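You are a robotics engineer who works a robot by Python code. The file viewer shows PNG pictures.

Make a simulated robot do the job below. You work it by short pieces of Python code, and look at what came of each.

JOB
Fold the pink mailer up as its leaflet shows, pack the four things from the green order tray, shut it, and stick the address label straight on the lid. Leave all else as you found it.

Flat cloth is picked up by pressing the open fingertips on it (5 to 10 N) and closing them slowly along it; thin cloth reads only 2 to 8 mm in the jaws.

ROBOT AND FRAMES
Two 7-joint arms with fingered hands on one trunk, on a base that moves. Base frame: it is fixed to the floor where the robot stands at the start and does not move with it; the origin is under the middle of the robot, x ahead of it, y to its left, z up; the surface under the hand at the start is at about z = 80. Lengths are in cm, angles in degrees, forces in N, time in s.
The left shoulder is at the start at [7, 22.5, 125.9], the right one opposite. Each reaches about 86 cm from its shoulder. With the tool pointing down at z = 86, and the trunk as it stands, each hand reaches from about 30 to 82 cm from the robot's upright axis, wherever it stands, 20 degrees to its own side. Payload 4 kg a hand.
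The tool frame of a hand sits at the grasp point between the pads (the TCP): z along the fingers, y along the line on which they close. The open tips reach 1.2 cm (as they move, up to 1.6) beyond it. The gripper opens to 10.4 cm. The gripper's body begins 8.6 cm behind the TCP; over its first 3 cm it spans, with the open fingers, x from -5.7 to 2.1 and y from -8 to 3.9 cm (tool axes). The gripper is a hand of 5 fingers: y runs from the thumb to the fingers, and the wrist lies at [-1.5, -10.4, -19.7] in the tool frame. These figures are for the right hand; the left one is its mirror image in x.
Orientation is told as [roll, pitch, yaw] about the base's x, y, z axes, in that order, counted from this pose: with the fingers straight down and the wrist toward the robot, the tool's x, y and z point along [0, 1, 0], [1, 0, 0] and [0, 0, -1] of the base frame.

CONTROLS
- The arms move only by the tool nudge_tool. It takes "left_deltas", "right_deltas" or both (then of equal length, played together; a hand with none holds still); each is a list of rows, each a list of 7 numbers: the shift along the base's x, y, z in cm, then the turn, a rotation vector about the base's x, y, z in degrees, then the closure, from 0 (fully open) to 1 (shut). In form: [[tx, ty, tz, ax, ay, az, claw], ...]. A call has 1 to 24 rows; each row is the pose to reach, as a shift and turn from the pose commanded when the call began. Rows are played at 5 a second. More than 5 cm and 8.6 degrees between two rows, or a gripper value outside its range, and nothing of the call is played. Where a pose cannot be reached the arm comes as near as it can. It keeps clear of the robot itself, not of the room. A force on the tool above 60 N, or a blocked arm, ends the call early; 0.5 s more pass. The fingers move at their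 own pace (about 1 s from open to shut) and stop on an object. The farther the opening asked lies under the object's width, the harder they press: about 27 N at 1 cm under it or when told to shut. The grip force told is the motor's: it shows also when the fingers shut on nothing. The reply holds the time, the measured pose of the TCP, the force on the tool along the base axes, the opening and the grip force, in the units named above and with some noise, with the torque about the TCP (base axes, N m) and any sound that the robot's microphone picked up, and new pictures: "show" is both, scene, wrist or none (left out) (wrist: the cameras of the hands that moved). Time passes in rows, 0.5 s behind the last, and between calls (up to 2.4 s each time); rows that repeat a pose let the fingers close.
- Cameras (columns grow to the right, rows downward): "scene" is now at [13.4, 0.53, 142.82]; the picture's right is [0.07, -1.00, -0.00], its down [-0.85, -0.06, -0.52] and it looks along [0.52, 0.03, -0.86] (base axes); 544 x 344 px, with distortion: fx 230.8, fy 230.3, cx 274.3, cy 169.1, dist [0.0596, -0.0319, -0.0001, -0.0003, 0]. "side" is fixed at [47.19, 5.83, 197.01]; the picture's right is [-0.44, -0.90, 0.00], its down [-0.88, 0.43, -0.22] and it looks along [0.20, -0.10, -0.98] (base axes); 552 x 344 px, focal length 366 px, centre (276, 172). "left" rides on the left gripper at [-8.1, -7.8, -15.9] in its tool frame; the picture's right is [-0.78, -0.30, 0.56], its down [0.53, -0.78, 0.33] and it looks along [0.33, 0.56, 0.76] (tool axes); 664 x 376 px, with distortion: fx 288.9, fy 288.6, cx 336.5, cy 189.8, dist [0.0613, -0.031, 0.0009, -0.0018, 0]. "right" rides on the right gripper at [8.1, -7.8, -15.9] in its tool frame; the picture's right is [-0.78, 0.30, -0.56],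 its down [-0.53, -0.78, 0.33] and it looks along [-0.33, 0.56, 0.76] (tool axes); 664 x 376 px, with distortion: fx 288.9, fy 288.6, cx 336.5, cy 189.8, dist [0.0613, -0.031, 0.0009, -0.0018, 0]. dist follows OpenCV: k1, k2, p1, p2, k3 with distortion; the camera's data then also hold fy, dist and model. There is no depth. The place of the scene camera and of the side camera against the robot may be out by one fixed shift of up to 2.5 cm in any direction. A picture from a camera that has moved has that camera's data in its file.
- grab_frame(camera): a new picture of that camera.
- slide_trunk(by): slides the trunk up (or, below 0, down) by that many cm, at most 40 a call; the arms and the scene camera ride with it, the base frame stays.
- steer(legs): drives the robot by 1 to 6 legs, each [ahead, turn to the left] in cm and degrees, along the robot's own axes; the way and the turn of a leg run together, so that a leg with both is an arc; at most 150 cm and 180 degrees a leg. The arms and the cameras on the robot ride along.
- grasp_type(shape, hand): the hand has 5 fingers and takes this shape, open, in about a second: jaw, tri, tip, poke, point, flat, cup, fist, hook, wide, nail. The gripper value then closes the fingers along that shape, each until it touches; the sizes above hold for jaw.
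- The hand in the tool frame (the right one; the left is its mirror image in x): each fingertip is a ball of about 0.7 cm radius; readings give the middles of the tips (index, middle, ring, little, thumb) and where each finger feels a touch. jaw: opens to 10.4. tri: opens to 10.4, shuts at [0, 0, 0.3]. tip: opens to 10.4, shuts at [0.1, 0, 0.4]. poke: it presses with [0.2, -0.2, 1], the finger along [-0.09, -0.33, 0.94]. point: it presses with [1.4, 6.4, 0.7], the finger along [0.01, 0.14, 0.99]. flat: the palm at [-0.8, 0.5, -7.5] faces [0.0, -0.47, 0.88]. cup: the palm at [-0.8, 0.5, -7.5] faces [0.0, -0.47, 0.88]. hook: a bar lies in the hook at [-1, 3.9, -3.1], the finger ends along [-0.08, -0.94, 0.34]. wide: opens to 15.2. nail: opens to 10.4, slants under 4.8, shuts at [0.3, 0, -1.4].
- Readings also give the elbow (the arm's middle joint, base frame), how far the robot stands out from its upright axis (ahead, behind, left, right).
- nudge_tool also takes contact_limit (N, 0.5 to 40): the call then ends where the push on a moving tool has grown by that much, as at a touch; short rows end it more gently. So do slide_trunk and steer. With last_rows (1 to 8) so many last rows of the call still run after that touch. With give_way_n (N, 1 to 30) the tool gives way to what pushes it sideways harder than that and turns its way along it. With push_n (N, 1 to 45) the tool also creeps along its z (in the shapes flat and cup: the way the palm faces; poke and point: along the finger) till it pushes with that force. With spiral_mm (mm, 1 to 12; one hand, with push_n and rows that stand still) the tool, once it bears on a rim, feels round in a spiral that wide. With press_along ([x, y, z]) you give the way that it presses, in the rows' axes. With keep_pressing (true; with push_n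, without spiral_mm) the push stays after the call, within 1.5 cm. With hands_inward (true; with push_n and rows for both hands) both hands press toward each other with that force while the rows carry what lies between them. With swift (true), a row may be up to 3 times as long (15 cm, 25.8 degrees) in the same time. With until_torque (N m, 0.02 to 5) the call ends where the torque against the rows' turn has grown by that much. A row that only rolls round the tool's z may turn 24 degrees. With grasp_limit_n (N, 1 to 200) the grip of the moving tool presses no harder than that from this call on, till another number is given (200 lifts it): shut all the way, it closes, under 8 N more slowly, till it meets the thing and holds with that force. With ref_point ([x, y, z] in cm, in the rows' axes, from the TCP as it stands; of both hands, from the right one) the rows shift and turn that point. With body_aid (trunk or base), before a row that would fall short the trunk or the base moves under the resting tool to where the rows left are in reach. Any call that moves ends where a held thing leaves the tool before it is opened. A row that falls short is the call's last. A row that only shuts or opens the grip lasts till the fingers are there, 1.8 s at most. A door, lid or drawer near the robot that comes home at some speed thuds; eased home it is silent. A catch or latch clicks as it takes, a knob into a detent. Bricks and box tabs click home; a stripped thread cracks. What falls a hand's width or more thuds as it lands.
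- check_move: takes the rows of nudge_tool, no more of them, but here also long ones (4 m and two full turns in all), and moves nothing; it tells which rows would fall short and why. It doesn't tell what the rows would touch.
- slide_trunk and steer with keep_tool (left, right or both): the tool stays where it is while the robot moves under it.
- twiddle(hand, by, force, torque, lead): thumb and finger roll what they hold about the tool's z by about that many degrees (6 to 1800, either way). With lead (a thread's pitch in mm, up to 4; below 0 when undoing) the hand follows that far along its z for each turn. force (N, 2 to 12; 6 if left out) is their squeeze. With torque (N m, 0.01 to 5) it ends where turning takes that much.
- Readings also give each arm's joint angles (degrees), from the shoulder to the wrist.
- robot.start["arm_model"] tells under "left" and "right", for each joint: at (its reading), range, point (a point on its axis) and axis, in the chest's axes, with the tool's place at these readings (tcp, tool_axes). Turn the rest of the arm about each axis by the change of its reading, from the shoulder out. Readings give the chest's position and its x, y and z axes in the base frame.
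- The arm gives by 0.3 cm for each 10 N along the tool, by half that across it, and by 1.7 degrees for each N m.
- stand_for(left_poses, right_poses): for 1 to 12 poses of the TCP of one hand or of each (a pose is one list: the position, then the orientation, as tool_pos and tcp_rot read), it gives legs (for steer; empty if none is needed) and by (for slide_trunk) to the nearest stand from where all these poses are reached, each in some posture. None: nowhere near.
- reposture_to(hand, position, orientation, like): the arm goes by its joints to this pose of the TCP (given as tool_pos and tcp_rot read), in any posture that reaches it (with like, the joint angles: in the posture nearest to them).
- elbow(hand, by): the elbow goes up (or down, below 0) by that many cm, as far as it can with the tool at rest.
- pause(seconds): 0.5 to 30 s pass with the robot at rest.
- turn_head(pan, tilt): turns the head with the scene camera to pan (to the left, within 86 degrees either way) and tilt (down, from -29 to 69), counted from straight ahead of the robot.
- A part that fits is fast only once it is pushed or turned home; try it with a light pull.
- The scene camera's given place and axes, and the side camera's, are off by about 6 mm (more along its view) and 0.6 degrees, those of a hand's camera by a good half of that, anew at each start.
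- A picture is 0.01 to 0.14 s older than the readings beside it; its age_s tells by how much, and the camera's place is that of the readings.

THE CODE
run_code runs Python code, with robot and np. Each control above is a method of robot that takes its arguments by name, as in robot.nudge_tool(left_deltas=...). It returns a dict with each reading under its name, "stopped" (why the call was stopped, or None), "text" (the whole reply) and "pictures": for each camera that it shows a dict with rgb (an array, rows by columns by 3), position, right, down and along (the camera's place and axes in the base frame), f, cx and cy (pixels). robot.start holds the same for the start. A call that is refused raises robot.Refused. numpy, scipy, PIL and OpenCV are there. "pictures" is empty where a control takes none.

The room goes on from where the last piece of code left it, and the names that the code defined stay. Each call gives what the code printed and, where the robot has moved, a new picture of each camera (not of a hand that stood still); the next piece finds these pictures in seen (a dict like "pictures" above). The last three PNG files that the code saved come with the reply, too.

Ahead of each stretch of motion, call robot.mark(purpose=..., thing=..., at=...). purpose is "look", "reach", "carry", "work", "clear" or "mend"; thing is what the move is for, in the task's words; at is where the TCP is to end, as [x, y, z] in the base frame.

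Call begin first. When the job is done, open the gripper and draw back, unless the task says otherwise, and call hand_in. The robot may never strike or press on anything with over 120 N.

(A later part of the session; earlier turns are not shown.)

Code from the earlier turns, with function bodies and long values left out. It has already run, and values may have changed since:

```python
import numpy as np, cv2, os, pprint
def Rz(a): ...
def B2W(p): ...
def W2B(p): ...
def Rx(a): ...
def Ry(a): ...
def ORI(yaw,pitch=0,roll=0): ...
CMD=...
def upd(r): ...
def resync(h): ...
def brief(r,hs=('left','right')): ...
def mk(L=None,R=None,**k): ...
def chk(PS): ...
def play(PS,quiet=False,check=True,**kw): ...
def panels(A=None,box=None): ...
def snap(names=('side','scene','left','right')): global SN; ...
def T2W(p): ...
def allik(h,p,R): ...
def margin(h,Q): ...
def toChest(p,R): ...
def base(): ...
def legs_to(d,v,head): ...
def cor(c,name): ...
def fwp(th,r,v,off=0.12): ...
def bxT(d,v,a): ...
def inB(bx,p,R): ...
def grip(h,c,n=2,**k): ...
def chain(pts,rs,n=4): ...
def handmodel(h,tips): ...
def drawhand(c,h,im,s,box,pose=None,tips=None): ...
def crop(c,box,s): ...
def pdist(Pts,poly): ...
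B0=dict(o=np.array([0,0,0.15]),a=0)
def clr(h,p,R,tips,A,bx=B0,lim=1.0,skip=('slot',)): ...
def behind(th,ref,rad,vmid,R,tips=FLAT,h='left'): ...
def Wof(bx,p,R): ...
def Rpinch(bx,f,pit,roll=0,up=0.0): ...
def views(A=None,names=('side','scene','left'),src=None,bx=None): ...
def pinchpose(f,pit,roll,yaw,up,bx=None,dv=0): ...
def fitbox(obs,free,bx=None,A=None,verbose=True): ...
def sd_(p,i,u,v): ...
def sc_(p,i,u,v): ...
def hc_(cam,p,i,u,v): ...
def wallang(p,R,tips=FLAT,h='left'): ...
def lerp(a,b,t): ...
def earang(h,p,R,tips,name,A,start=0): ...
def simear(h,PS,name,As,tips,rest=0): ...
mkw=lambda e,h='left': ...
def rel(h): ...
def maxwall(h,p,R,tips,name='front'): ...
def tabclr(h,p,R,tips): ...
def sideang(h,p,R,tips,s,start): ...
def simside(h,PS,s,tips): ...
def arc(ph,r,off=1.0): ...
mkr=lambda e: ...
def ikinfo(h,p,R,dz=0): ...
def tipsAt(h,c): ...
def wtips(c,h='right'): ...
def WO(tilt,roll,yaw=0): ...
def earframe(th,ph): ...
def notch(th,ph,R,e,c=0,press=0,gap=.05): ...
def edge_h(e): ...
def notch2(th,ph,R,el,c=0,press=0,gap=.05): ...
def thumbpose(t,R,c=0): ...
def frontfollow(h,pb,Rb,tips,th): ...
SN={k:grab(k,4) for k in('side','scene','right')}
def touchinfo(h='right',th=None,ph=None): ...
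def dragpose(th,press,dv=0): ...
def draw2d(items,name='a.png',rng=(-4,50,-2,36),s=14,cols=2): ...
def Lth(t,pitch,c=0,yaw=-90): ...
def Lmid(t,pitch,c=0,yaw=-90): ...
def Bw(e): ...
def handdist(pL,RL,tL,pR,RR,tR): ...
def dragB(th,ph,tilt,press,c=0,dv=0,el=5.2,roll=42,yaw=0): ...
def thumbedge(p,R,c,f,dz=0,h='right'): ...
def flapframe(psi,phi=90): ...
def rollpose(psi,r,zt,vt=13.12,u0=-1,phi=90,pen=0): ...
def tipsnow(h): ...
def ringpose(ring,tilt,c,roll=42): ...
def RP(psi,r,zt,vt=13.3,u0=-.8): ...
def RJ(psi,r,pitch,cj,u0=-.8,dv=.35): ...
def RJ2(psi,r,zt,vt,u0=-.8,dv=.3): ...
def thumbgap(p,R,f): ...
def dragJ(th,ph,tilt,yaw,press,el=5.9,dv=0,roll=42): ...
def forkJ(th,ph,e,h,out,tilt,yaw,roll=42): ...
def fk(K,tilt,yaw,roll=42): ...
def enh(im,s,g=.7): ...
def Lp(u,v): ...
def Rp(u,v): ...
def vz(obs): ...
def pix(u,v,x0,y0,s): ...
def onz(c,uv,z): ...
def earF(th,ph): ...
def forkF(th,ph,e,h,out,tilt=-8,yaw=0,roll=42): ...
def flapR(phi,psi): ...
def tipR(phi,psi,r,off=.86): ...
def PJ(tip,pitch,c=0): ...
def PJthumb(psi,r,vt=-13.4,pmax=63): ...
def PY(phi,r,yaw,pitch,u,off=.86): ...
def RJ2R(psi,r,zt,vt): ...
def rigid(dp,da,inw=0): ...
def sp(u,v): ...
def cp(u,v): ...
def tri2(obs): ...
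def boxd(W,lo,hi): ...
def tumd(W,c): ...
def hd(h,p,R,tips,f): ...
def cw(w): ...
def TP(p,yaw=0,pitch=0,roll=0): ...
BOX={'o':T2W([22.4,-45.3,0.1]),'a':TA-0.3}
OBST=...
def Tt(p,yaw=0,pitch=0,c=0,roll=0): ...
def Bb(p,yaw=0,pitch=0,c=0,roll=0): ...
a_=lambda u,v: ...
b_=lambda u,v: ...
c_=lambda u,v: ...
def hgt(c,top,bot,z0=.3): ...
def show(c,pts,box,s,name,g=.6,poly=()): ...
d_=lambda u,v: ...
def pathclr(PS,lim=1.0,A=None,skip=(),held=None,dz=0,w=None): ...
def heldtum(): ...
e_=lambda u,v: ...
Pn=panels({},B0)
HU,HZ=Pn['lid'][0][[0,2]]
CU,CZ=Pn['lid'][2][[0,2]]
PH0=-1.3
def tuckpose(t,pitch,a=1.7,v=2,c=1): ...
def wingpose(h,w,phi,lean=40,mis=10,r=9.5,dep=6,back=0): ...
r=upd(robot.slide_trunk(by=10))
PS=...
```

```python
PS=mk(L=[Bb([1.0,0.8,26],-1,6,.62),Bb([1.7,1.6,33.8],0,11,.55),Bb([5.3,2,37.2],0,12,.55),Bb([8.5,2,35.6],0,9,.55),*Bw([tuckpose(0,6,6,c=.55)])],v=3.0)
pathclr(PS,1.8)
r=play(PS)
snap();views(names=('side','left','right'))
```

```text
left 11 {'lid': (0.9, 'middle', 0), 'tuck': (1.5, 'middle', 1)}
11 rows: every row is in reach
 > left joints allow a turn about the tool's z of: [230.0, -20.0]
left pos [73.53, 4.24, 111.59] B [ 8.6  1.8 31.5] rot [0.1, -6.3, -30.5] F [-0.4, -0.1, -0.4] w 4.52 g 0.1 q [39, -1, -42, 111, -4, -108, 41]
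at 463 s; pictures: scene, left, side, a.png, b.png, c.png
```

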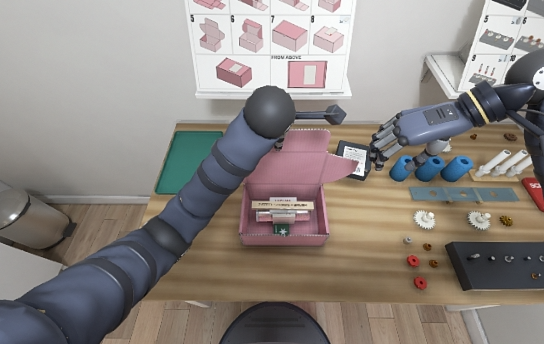

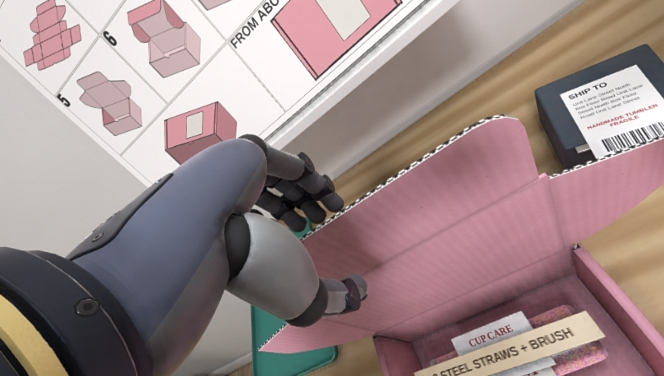

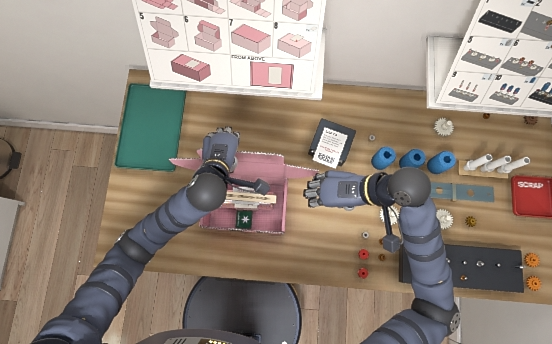

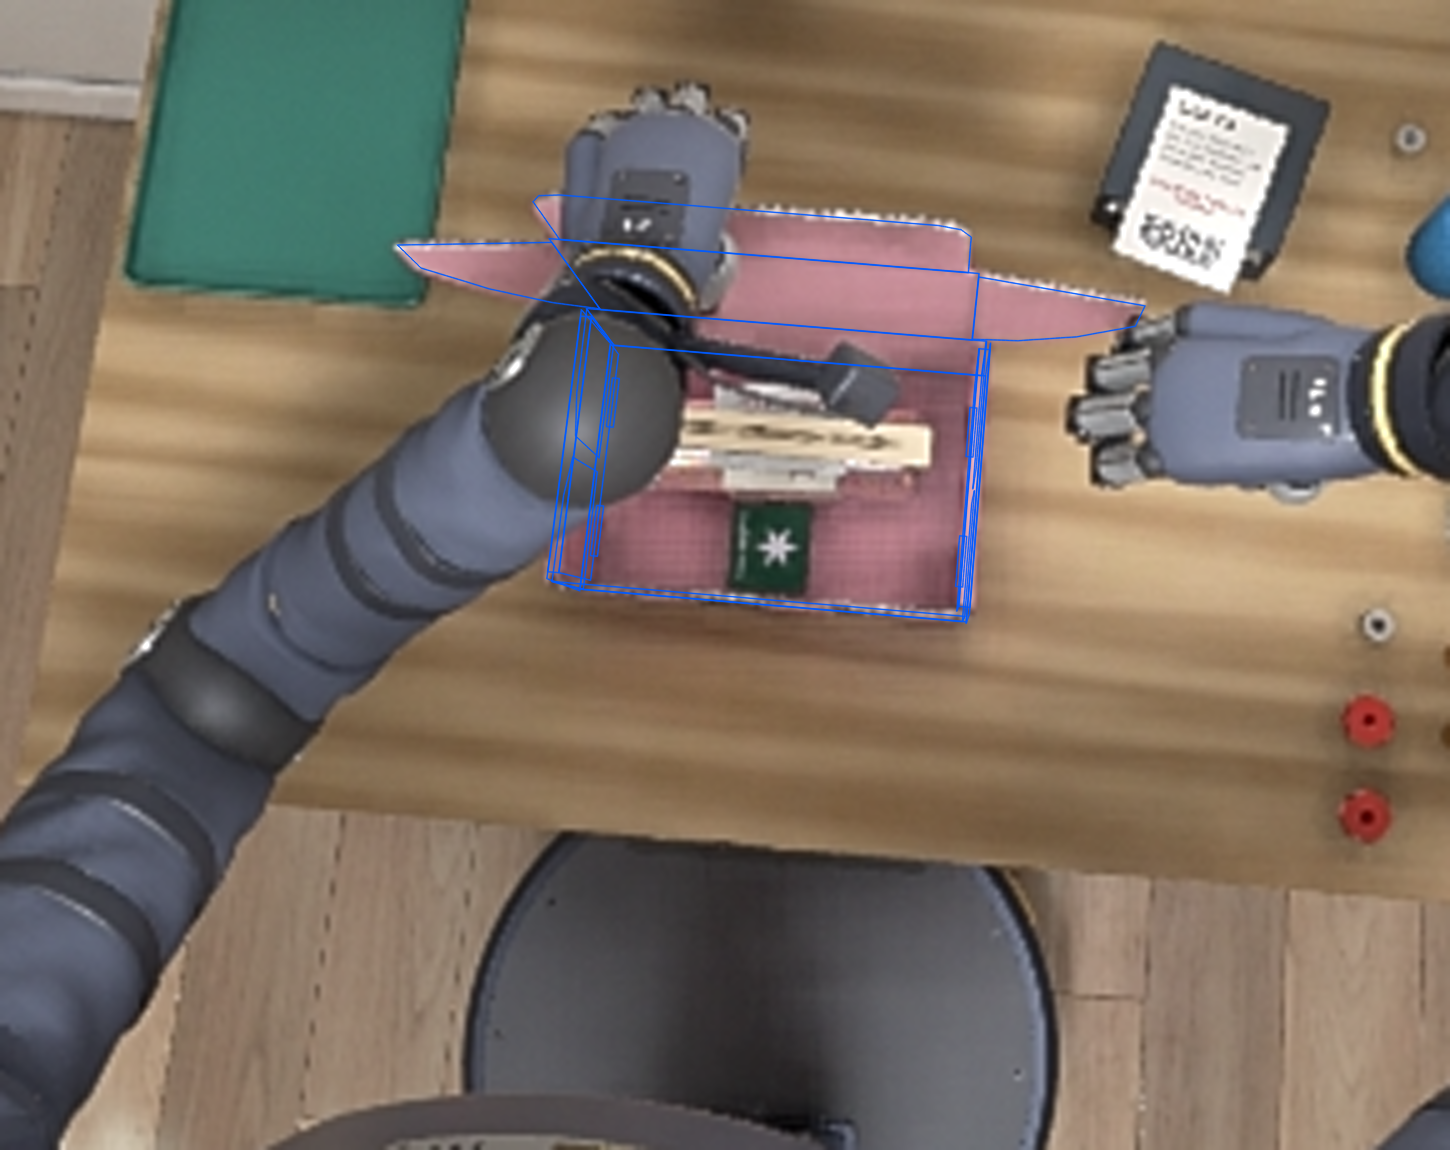

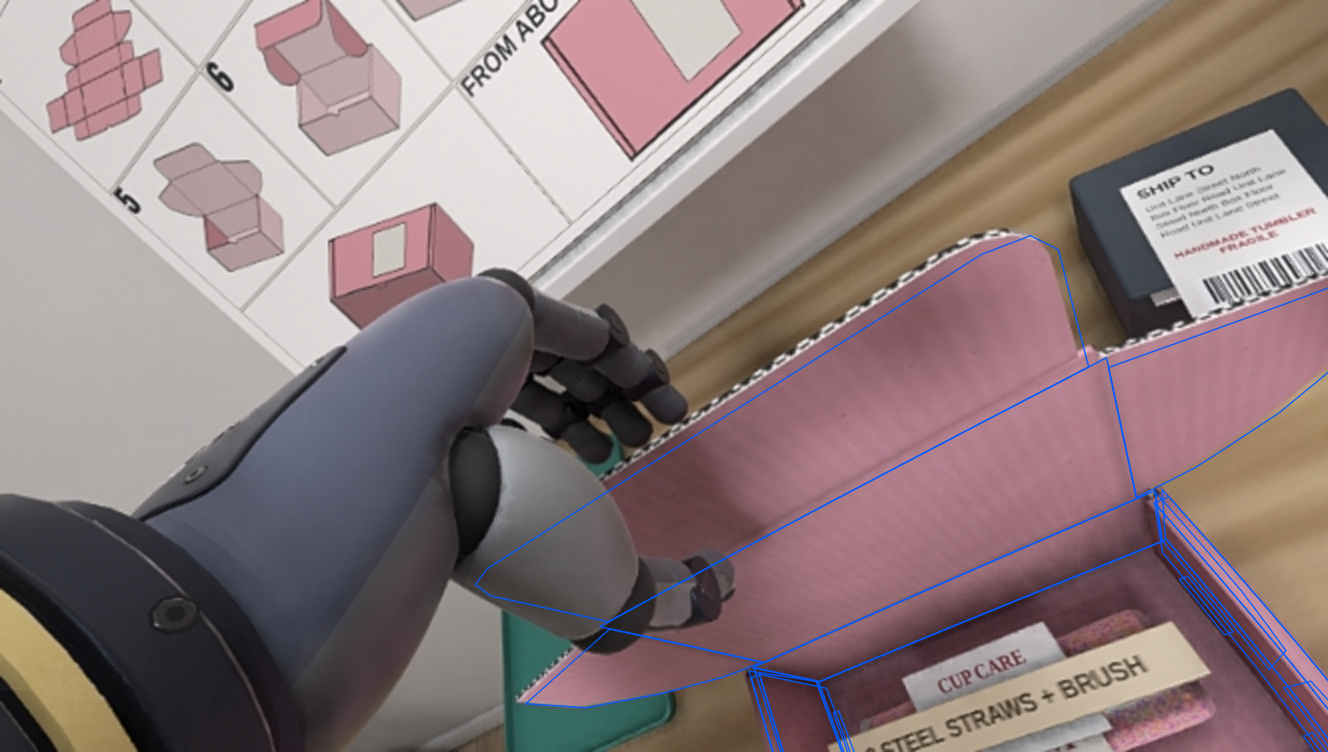

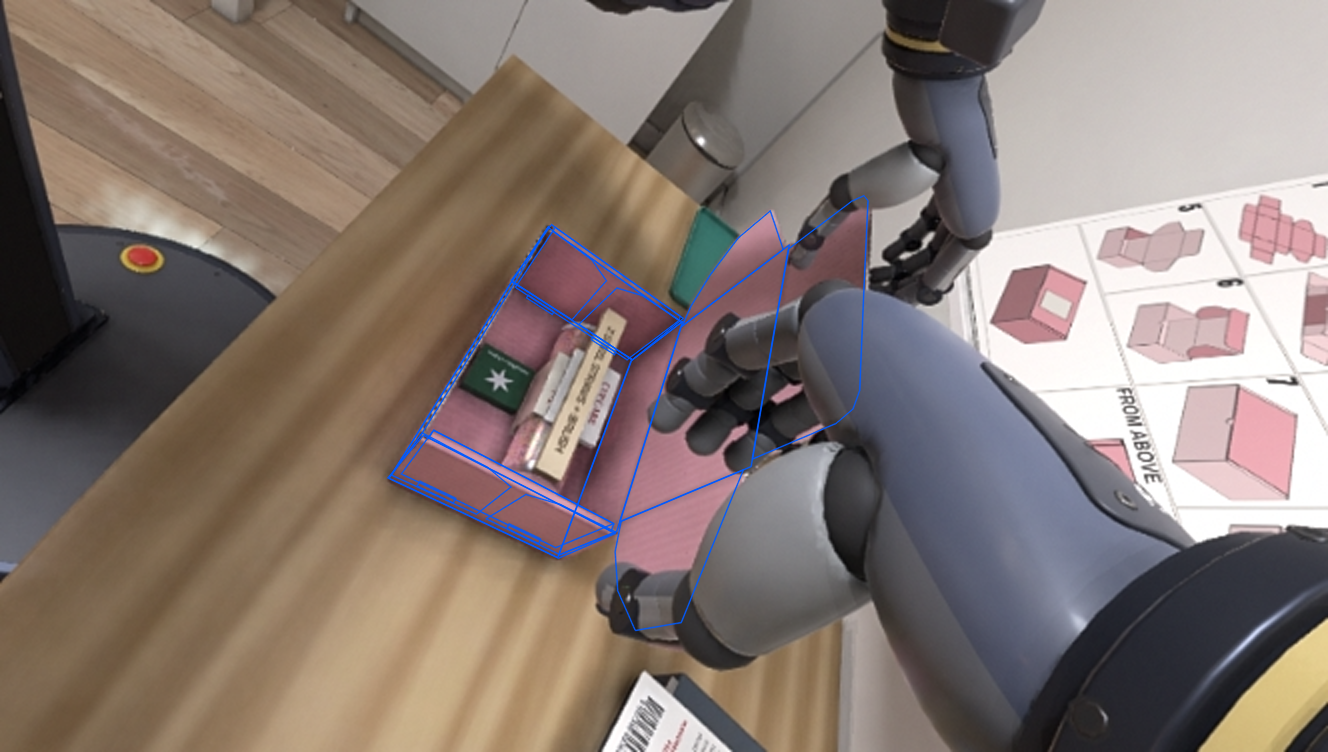

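```python
LSHIP=SN['left']
CU+=0.3
r=play(mk(L=Bw([tuckpose(0,7,1.8,c=.6)]),v=1.0,ease=False),contact_limit=2.5)
r=grip('left',1,2,grasp_limit_n=12)
snap();views(names=('left','right'))
```

```text
5 rows: every row is in reach
 > left joints allow a turn about the tool's z of: [230.0, -30.0]
left pos [73.88, 4.43, 107.65] B [ 8.8  2.2 27.6] rot [0.2, -6.9, -30.6] F [-0.2, 0.2, -0.4] w 4.27 g 0.0 q [35, 2, -44, 109, -5, -101, 43]
 > left_mean force: [0.14, 0.11, 0.33]
 > left_touch: [[-0.61, -0.11, 0.37], [1.06, -0.04, 0.2], [2.79, -0.03, -0.01], [4.31, -0.04, -1.27], [0.05, -0.44, 0.32]]
 > right_mean force: [-0.01, -0.07, 0.0]
 > left joints allow a turn about the tool's z of: [230.0, -30.0]
left pos [73.79, 4.4, 107.56] B [ 8.8  2.1 27.5] rot [0.2, -6.7, -30.8] F [-0.1, 0.9, 0.6] w 0.0 g 12.2 q [35, 2, -44, 109, -5, -101, 43]
at 468 s; pictures: scene, left, side, a.png, b.png
```

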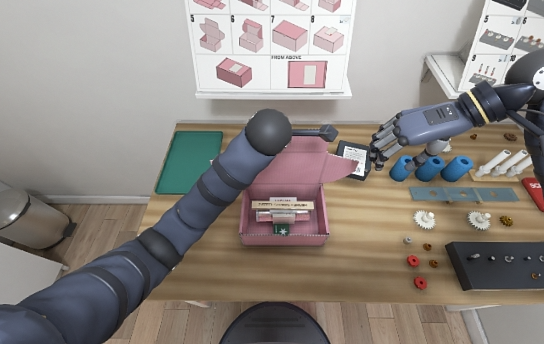

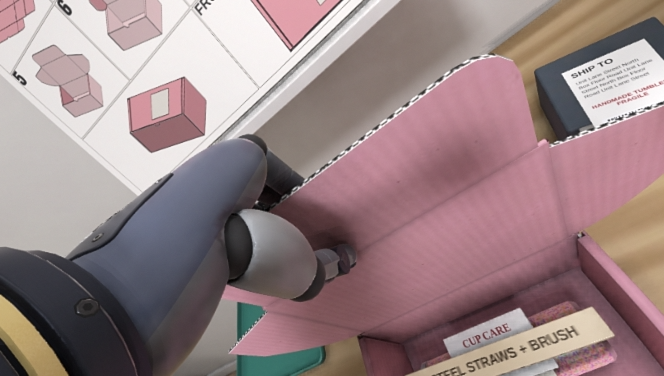

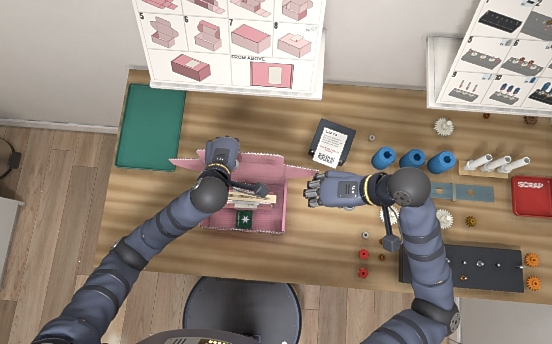

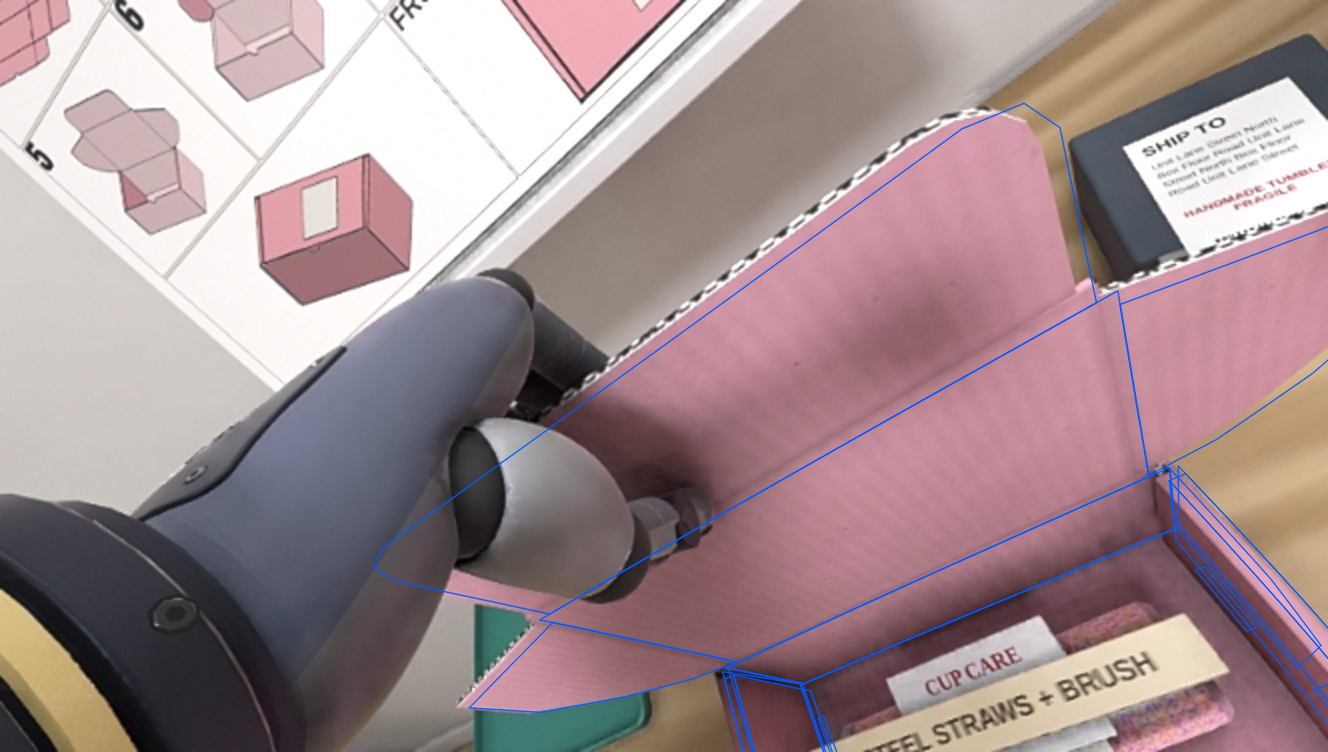

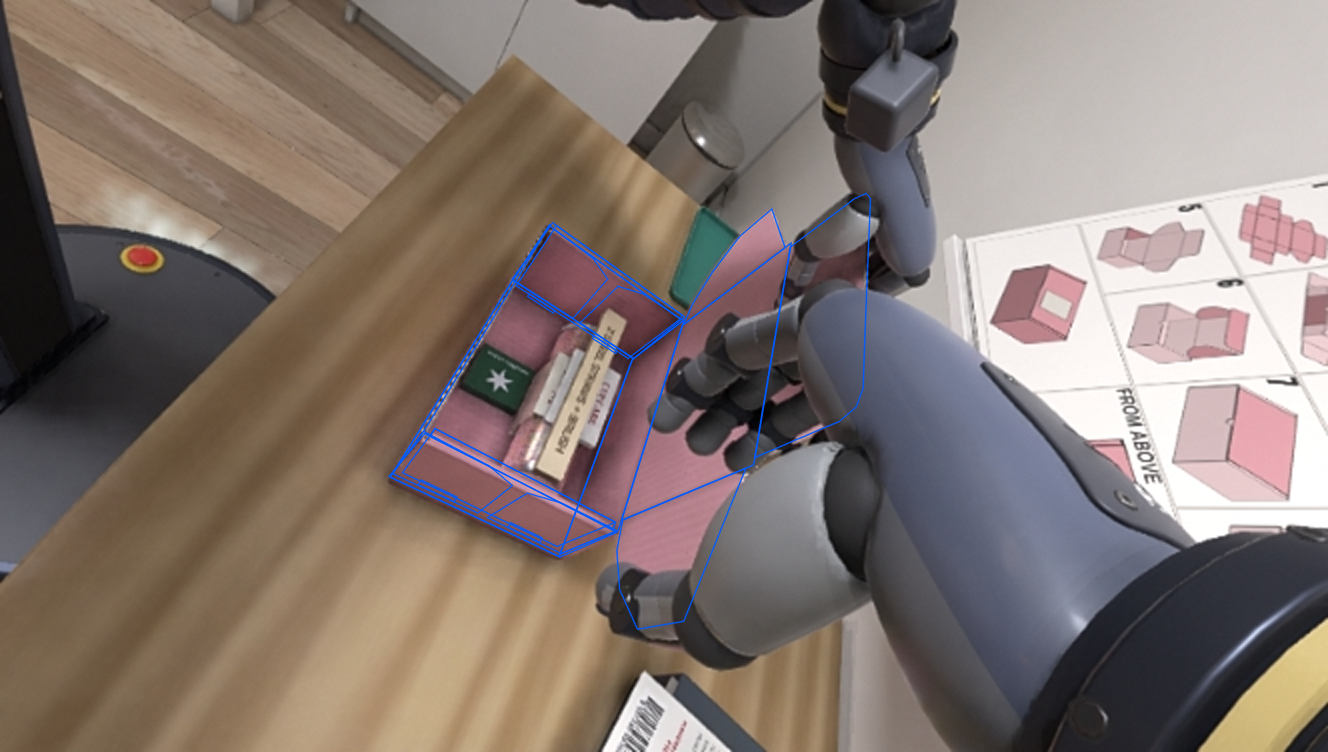

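```python
pb,Rb=rel('left');qt=np.array([0,-.25,.3]);q0=pb+Rb@qt;print(q0)
CU=q0[0]-0.04;A0=q0[2]-CZ
def tuckfold(pitch,lag=18,c=1,a=None,t=None):
    t=max(0,pitch-lag) if t is None else t;th=np.radians(t+PH0);a=A0 if a is None else a
    R=ORI(0,pitch);return np.array([CU-a*np.sin(th),q0[1],CZ+a*np.cos(th)])-R@qt,R,c
resync('left')
robot.mark(purpose='work',thing='tuck flap of the mailer',at=B2W(tuckfold(90)[0]).round(1).tolist())
PS=mk(L=Bw([tuckfold(p) for p in(12,18,26,34,42,50)]),wv=5)
r=play(PS)
snap();views({'tuck':32},names=('scene','left','right'))
```

```text
[ 8.54  2.1  27.13]
10 rows: every row is in reach
 > left_touch: [[-0.67, 0.23, -1.46], [1.11, -0.24, 0.09], [2.68, -0.27, -0.08], [4.35, -0.02, -1.24], [-0.04, -0.63, 0.4]]
 > left joints allow a turn about the tool's z of: [250.0, -50.0]
left pos [72.48, 4.98, 107.45] B [ 7.3  1.9 27.4] rot [-0.1, -49.9, -30.6] F [-1.4, 1.0, 1.9] w 0.0 g 12.2 q [21, 14, -64, 114, -54, -73, 69]
at 470 s; pictures: scene, left, side, a.png, b.png, c.png
```

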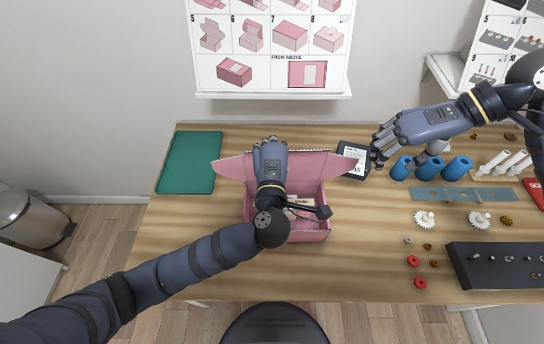

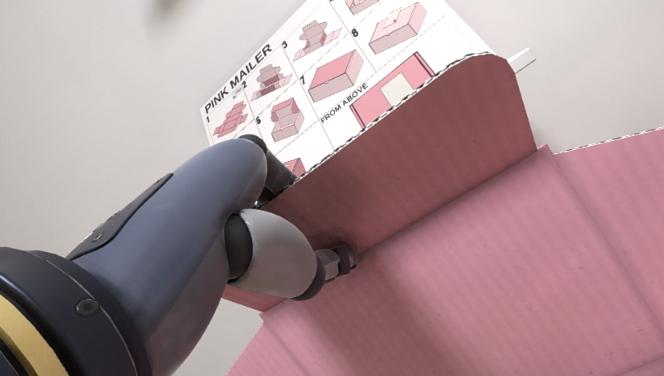

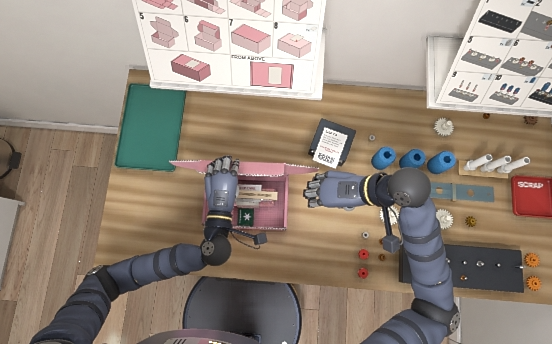

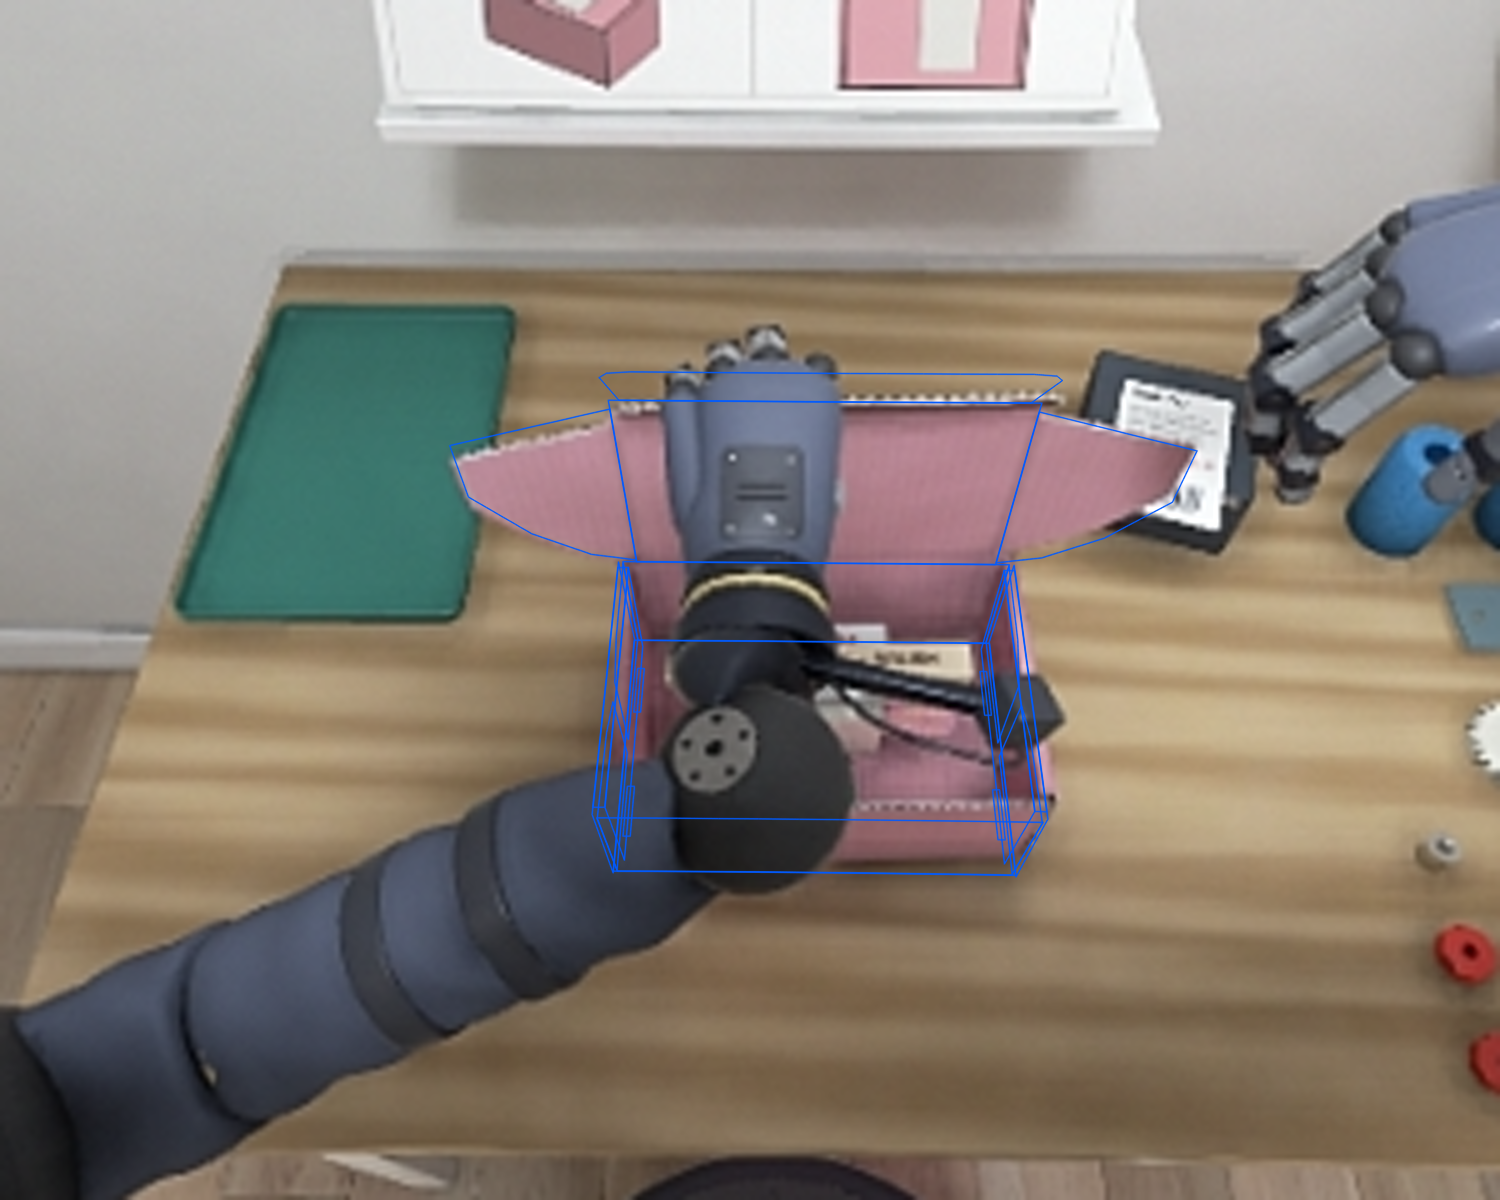

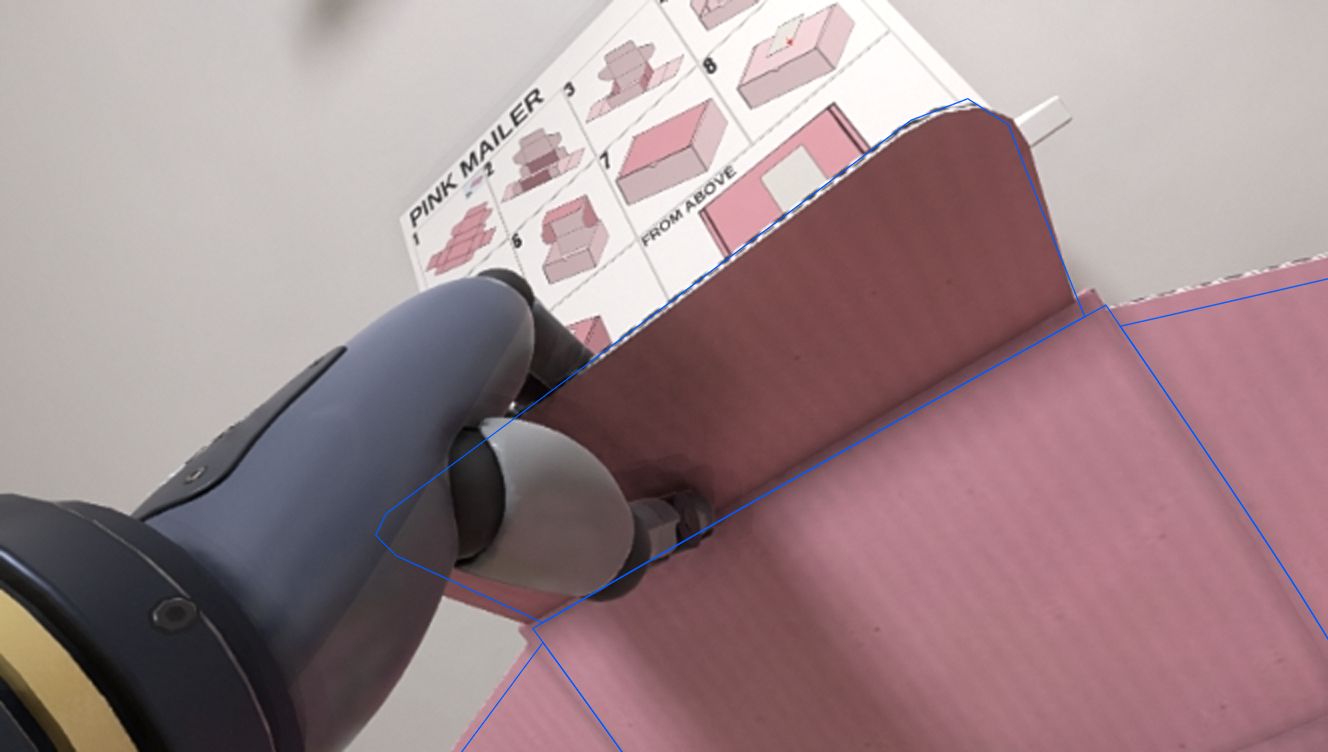

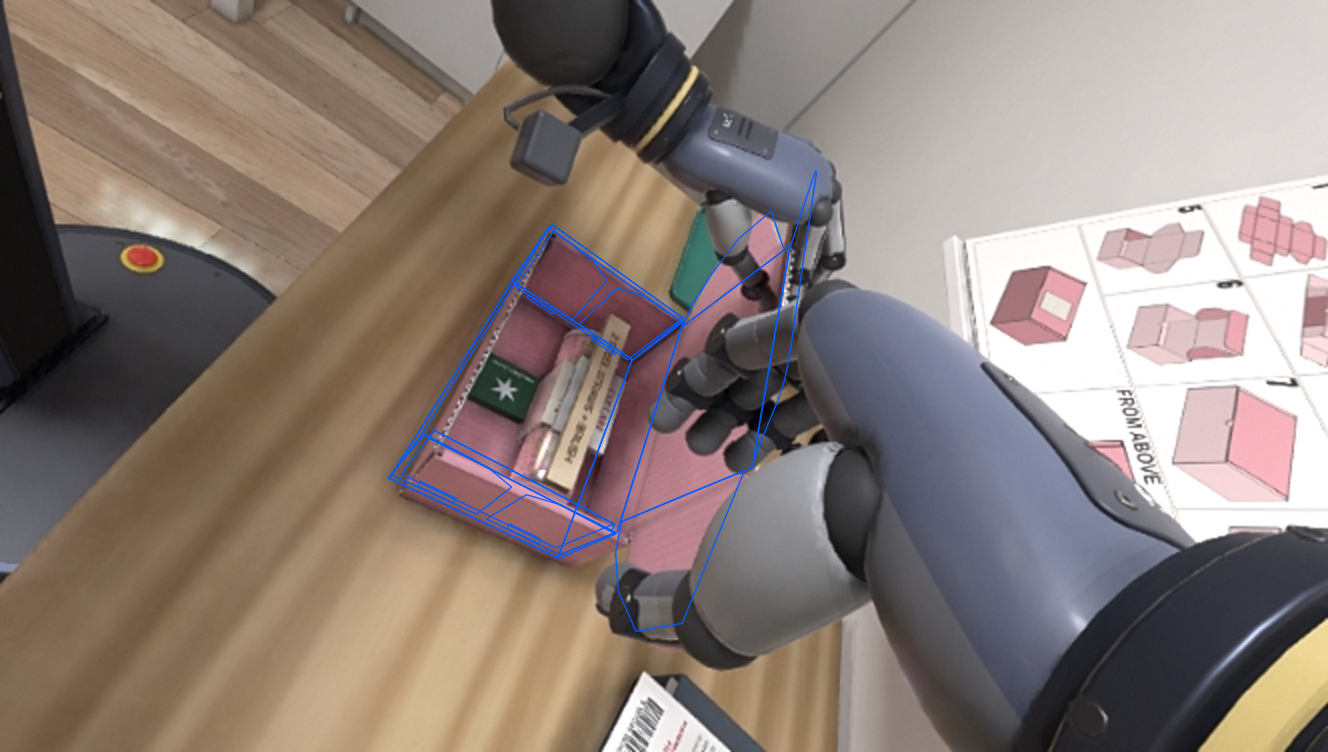

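```python
pb,Rb=rel('left');q1=pb+Rb@qt;th=np.radians(41);CU2,CZ2=q1[0]+A0*np.sin(th),q1[2]-A0*np.cos(th);print(CU2,CZ2)
def tuckfold2(pitch,lag=9,c=1,a=None):
    th=np.radians(pitch-lag);a=A0 if a is None else a;R=ORI(0,pitch)
    return np.array([CU2-a*np.sin(th),q0[1],CZ2-.1+a*np.cos(th)])-R@qt,R,c
PS=mk(L=Bw([tuckfold2(p) for p in(58,66,74,82,88,93)]),wv=5.5)
pathclr(PS,2.5,A={'tuck':80},skip=('tuck','lid'))
r=play(PS)
snap();views({'tuck':85},names=('side','left','right'))
```

```text
8.505805967008545 25.69054974961011
left 10 {'front': (1.4, 'wrist', 9)}
10 rows: every row is in reach
 > left_touch: [[-0.59, -0.12, 0.34], [0.98, -0.25, 0.19], [2.66, -0.04, -0.02], [4.36, 0.13, -1.23], [0.05, -0.58, 0.48]]
 > left joints allow a turn about the tool's z of: [240.0, -80.0]
left pos [71.68, 5.45, 106.25] B [ 6.4  1.9 26.2] rot [179.0, -86.8, 150.2] F [-1.6, 0.0, 5.8] w 0.0 g 12.3 q [24, 14, -78, 82, -107, -84, 115]
at 472 s; pictures: scene, left, side, a.png, b.png, c.png
```

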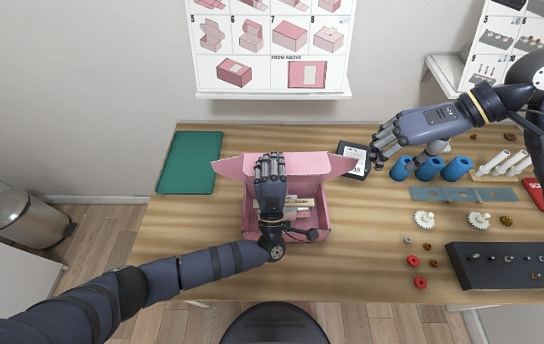

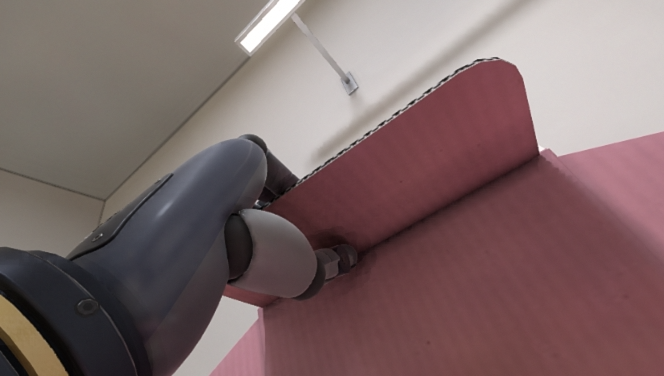

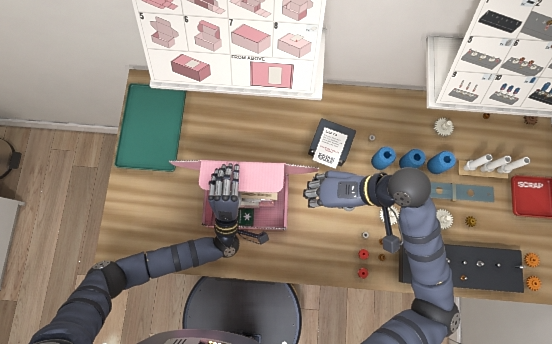

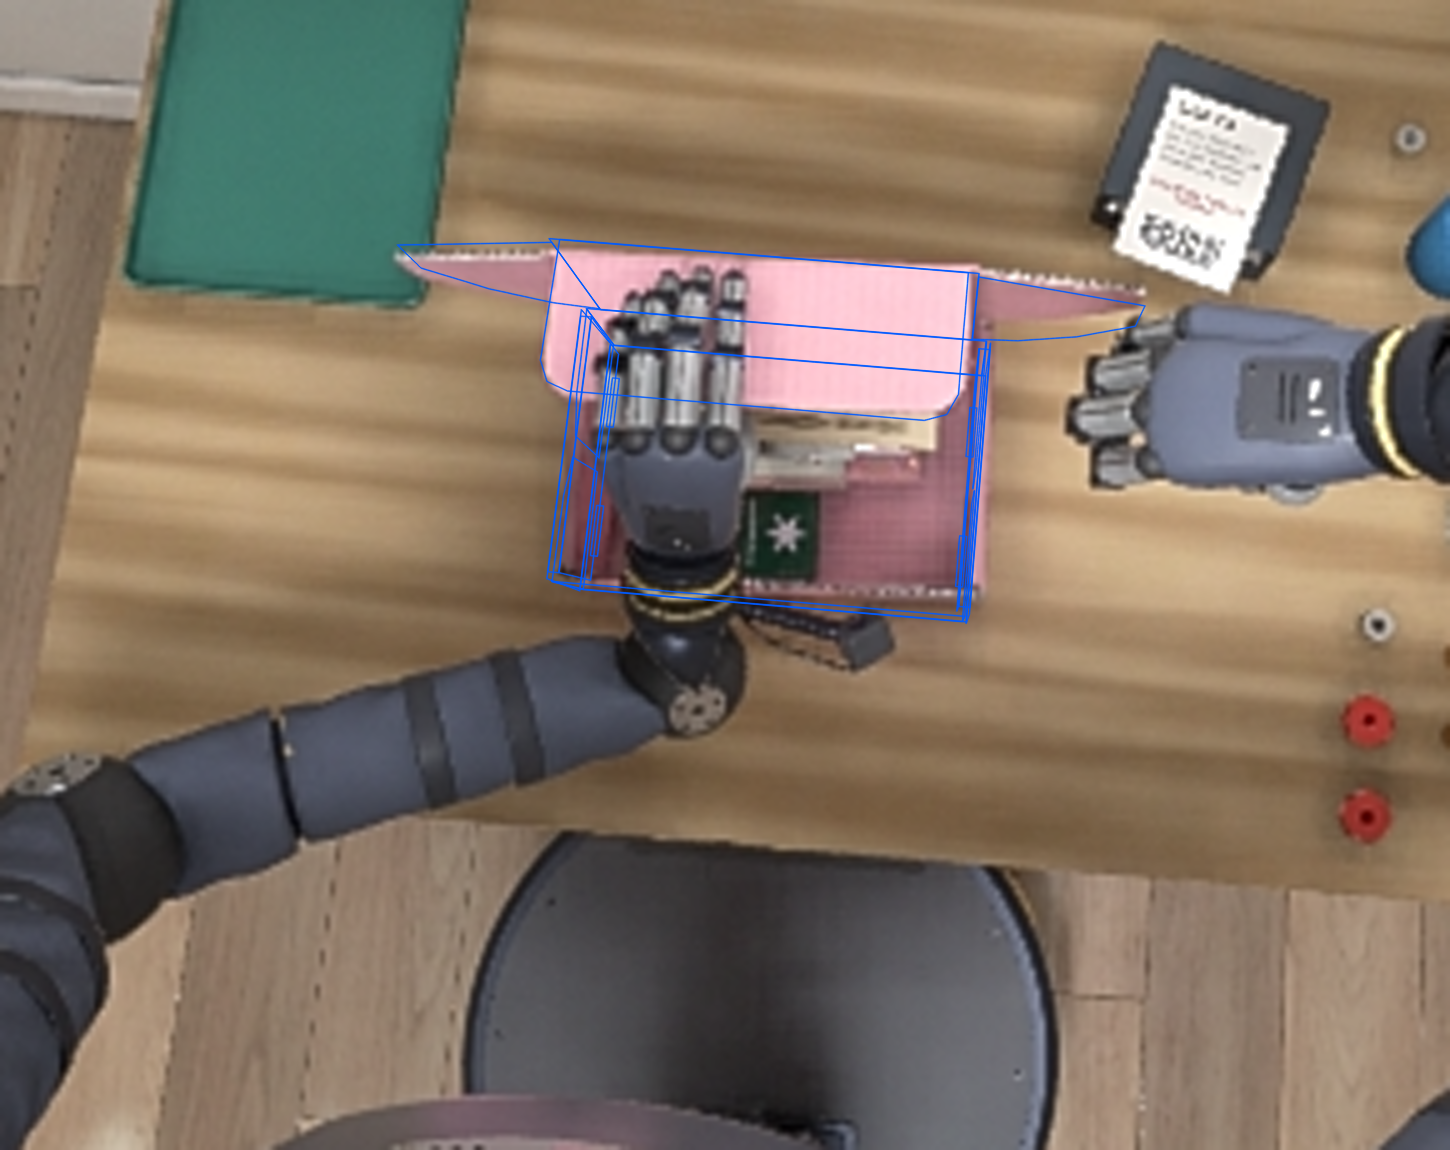

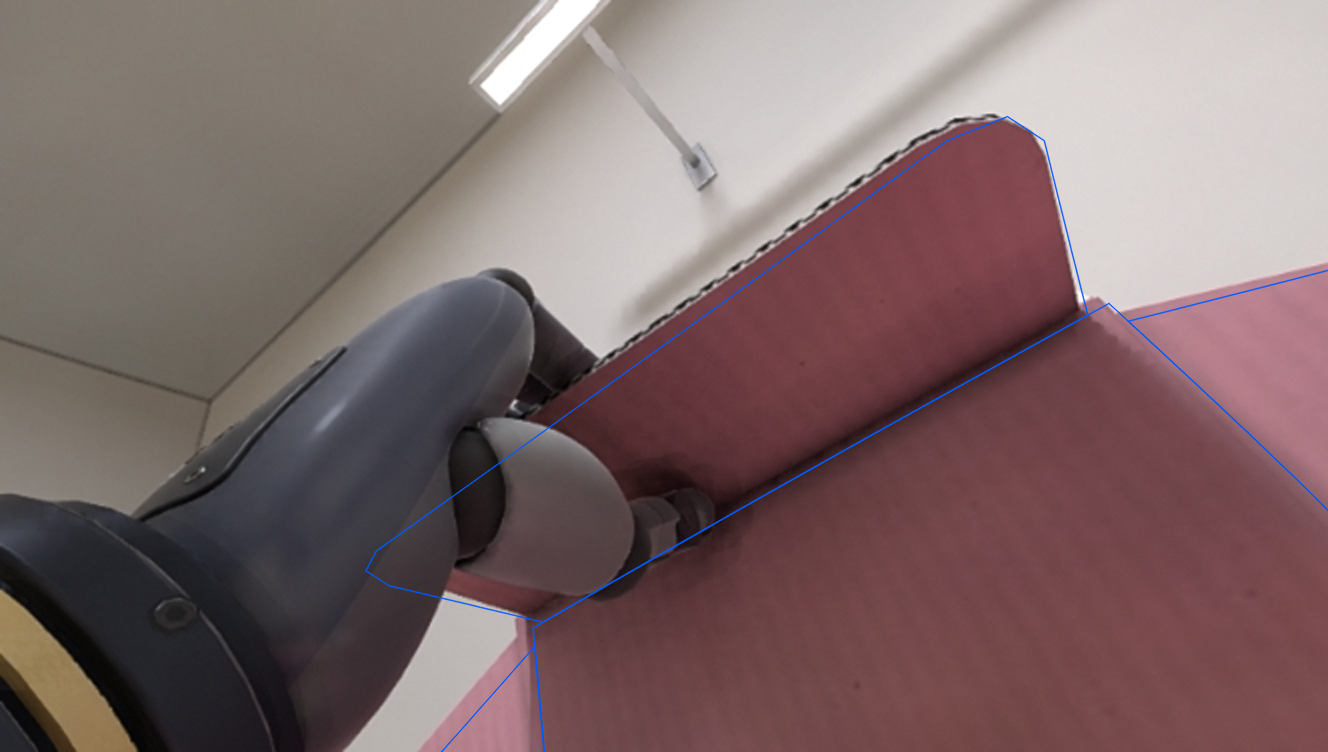

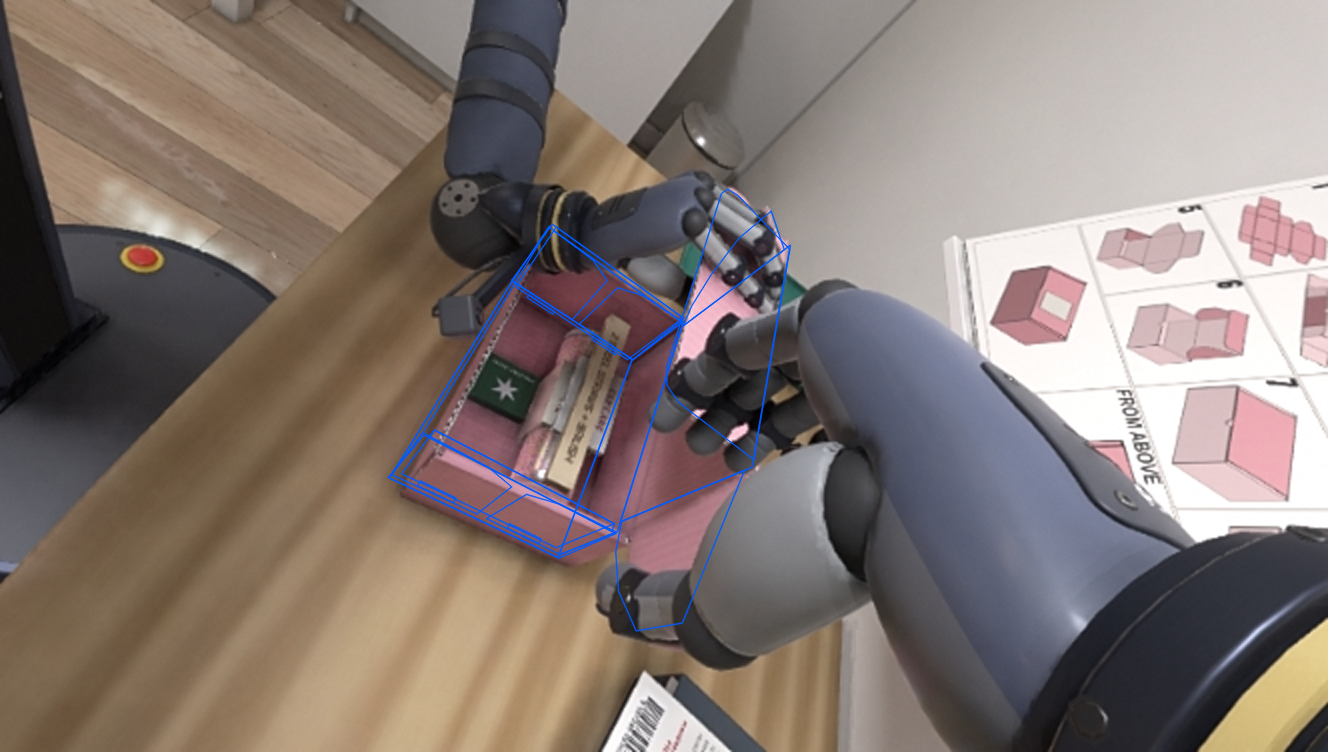

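```python
obs=[hc_('right','floor',0,400,493),hc_('right','front',3,440,452),hc_('right','front',2,556,236),hc_('right','floor',3,572,566),sd_('front',3,980,596),sd_('wR',4,1143,291),sd_('wL',4,394,256),hc_('left','lid',3,1098,298),hc_('left','lid',2,517,618)]
print(panels({},B0)['lid'])
b,a=fitbox(obs,['x','y','a','lid'],A={'tuck':82})
views(a,names=('side','left','right'),bx=b)
```

```text
[[  8.13 -11.15  10.2 ]
 [  8.13  11.15  10.2 ]
 [  8.47  11.15  25.44]
 [  8.47 -11.15  25.44]]
T [ 23.5  -45.65   0.1 ] yaw-TA 1.7 {} {'lid': np.float64(5.6)} res [0.3 0.2 0.3 0.1 0.4 0.2 0.2 0.4 0.3]
at 472 s; pictures: a.png, b.png, c.png
```

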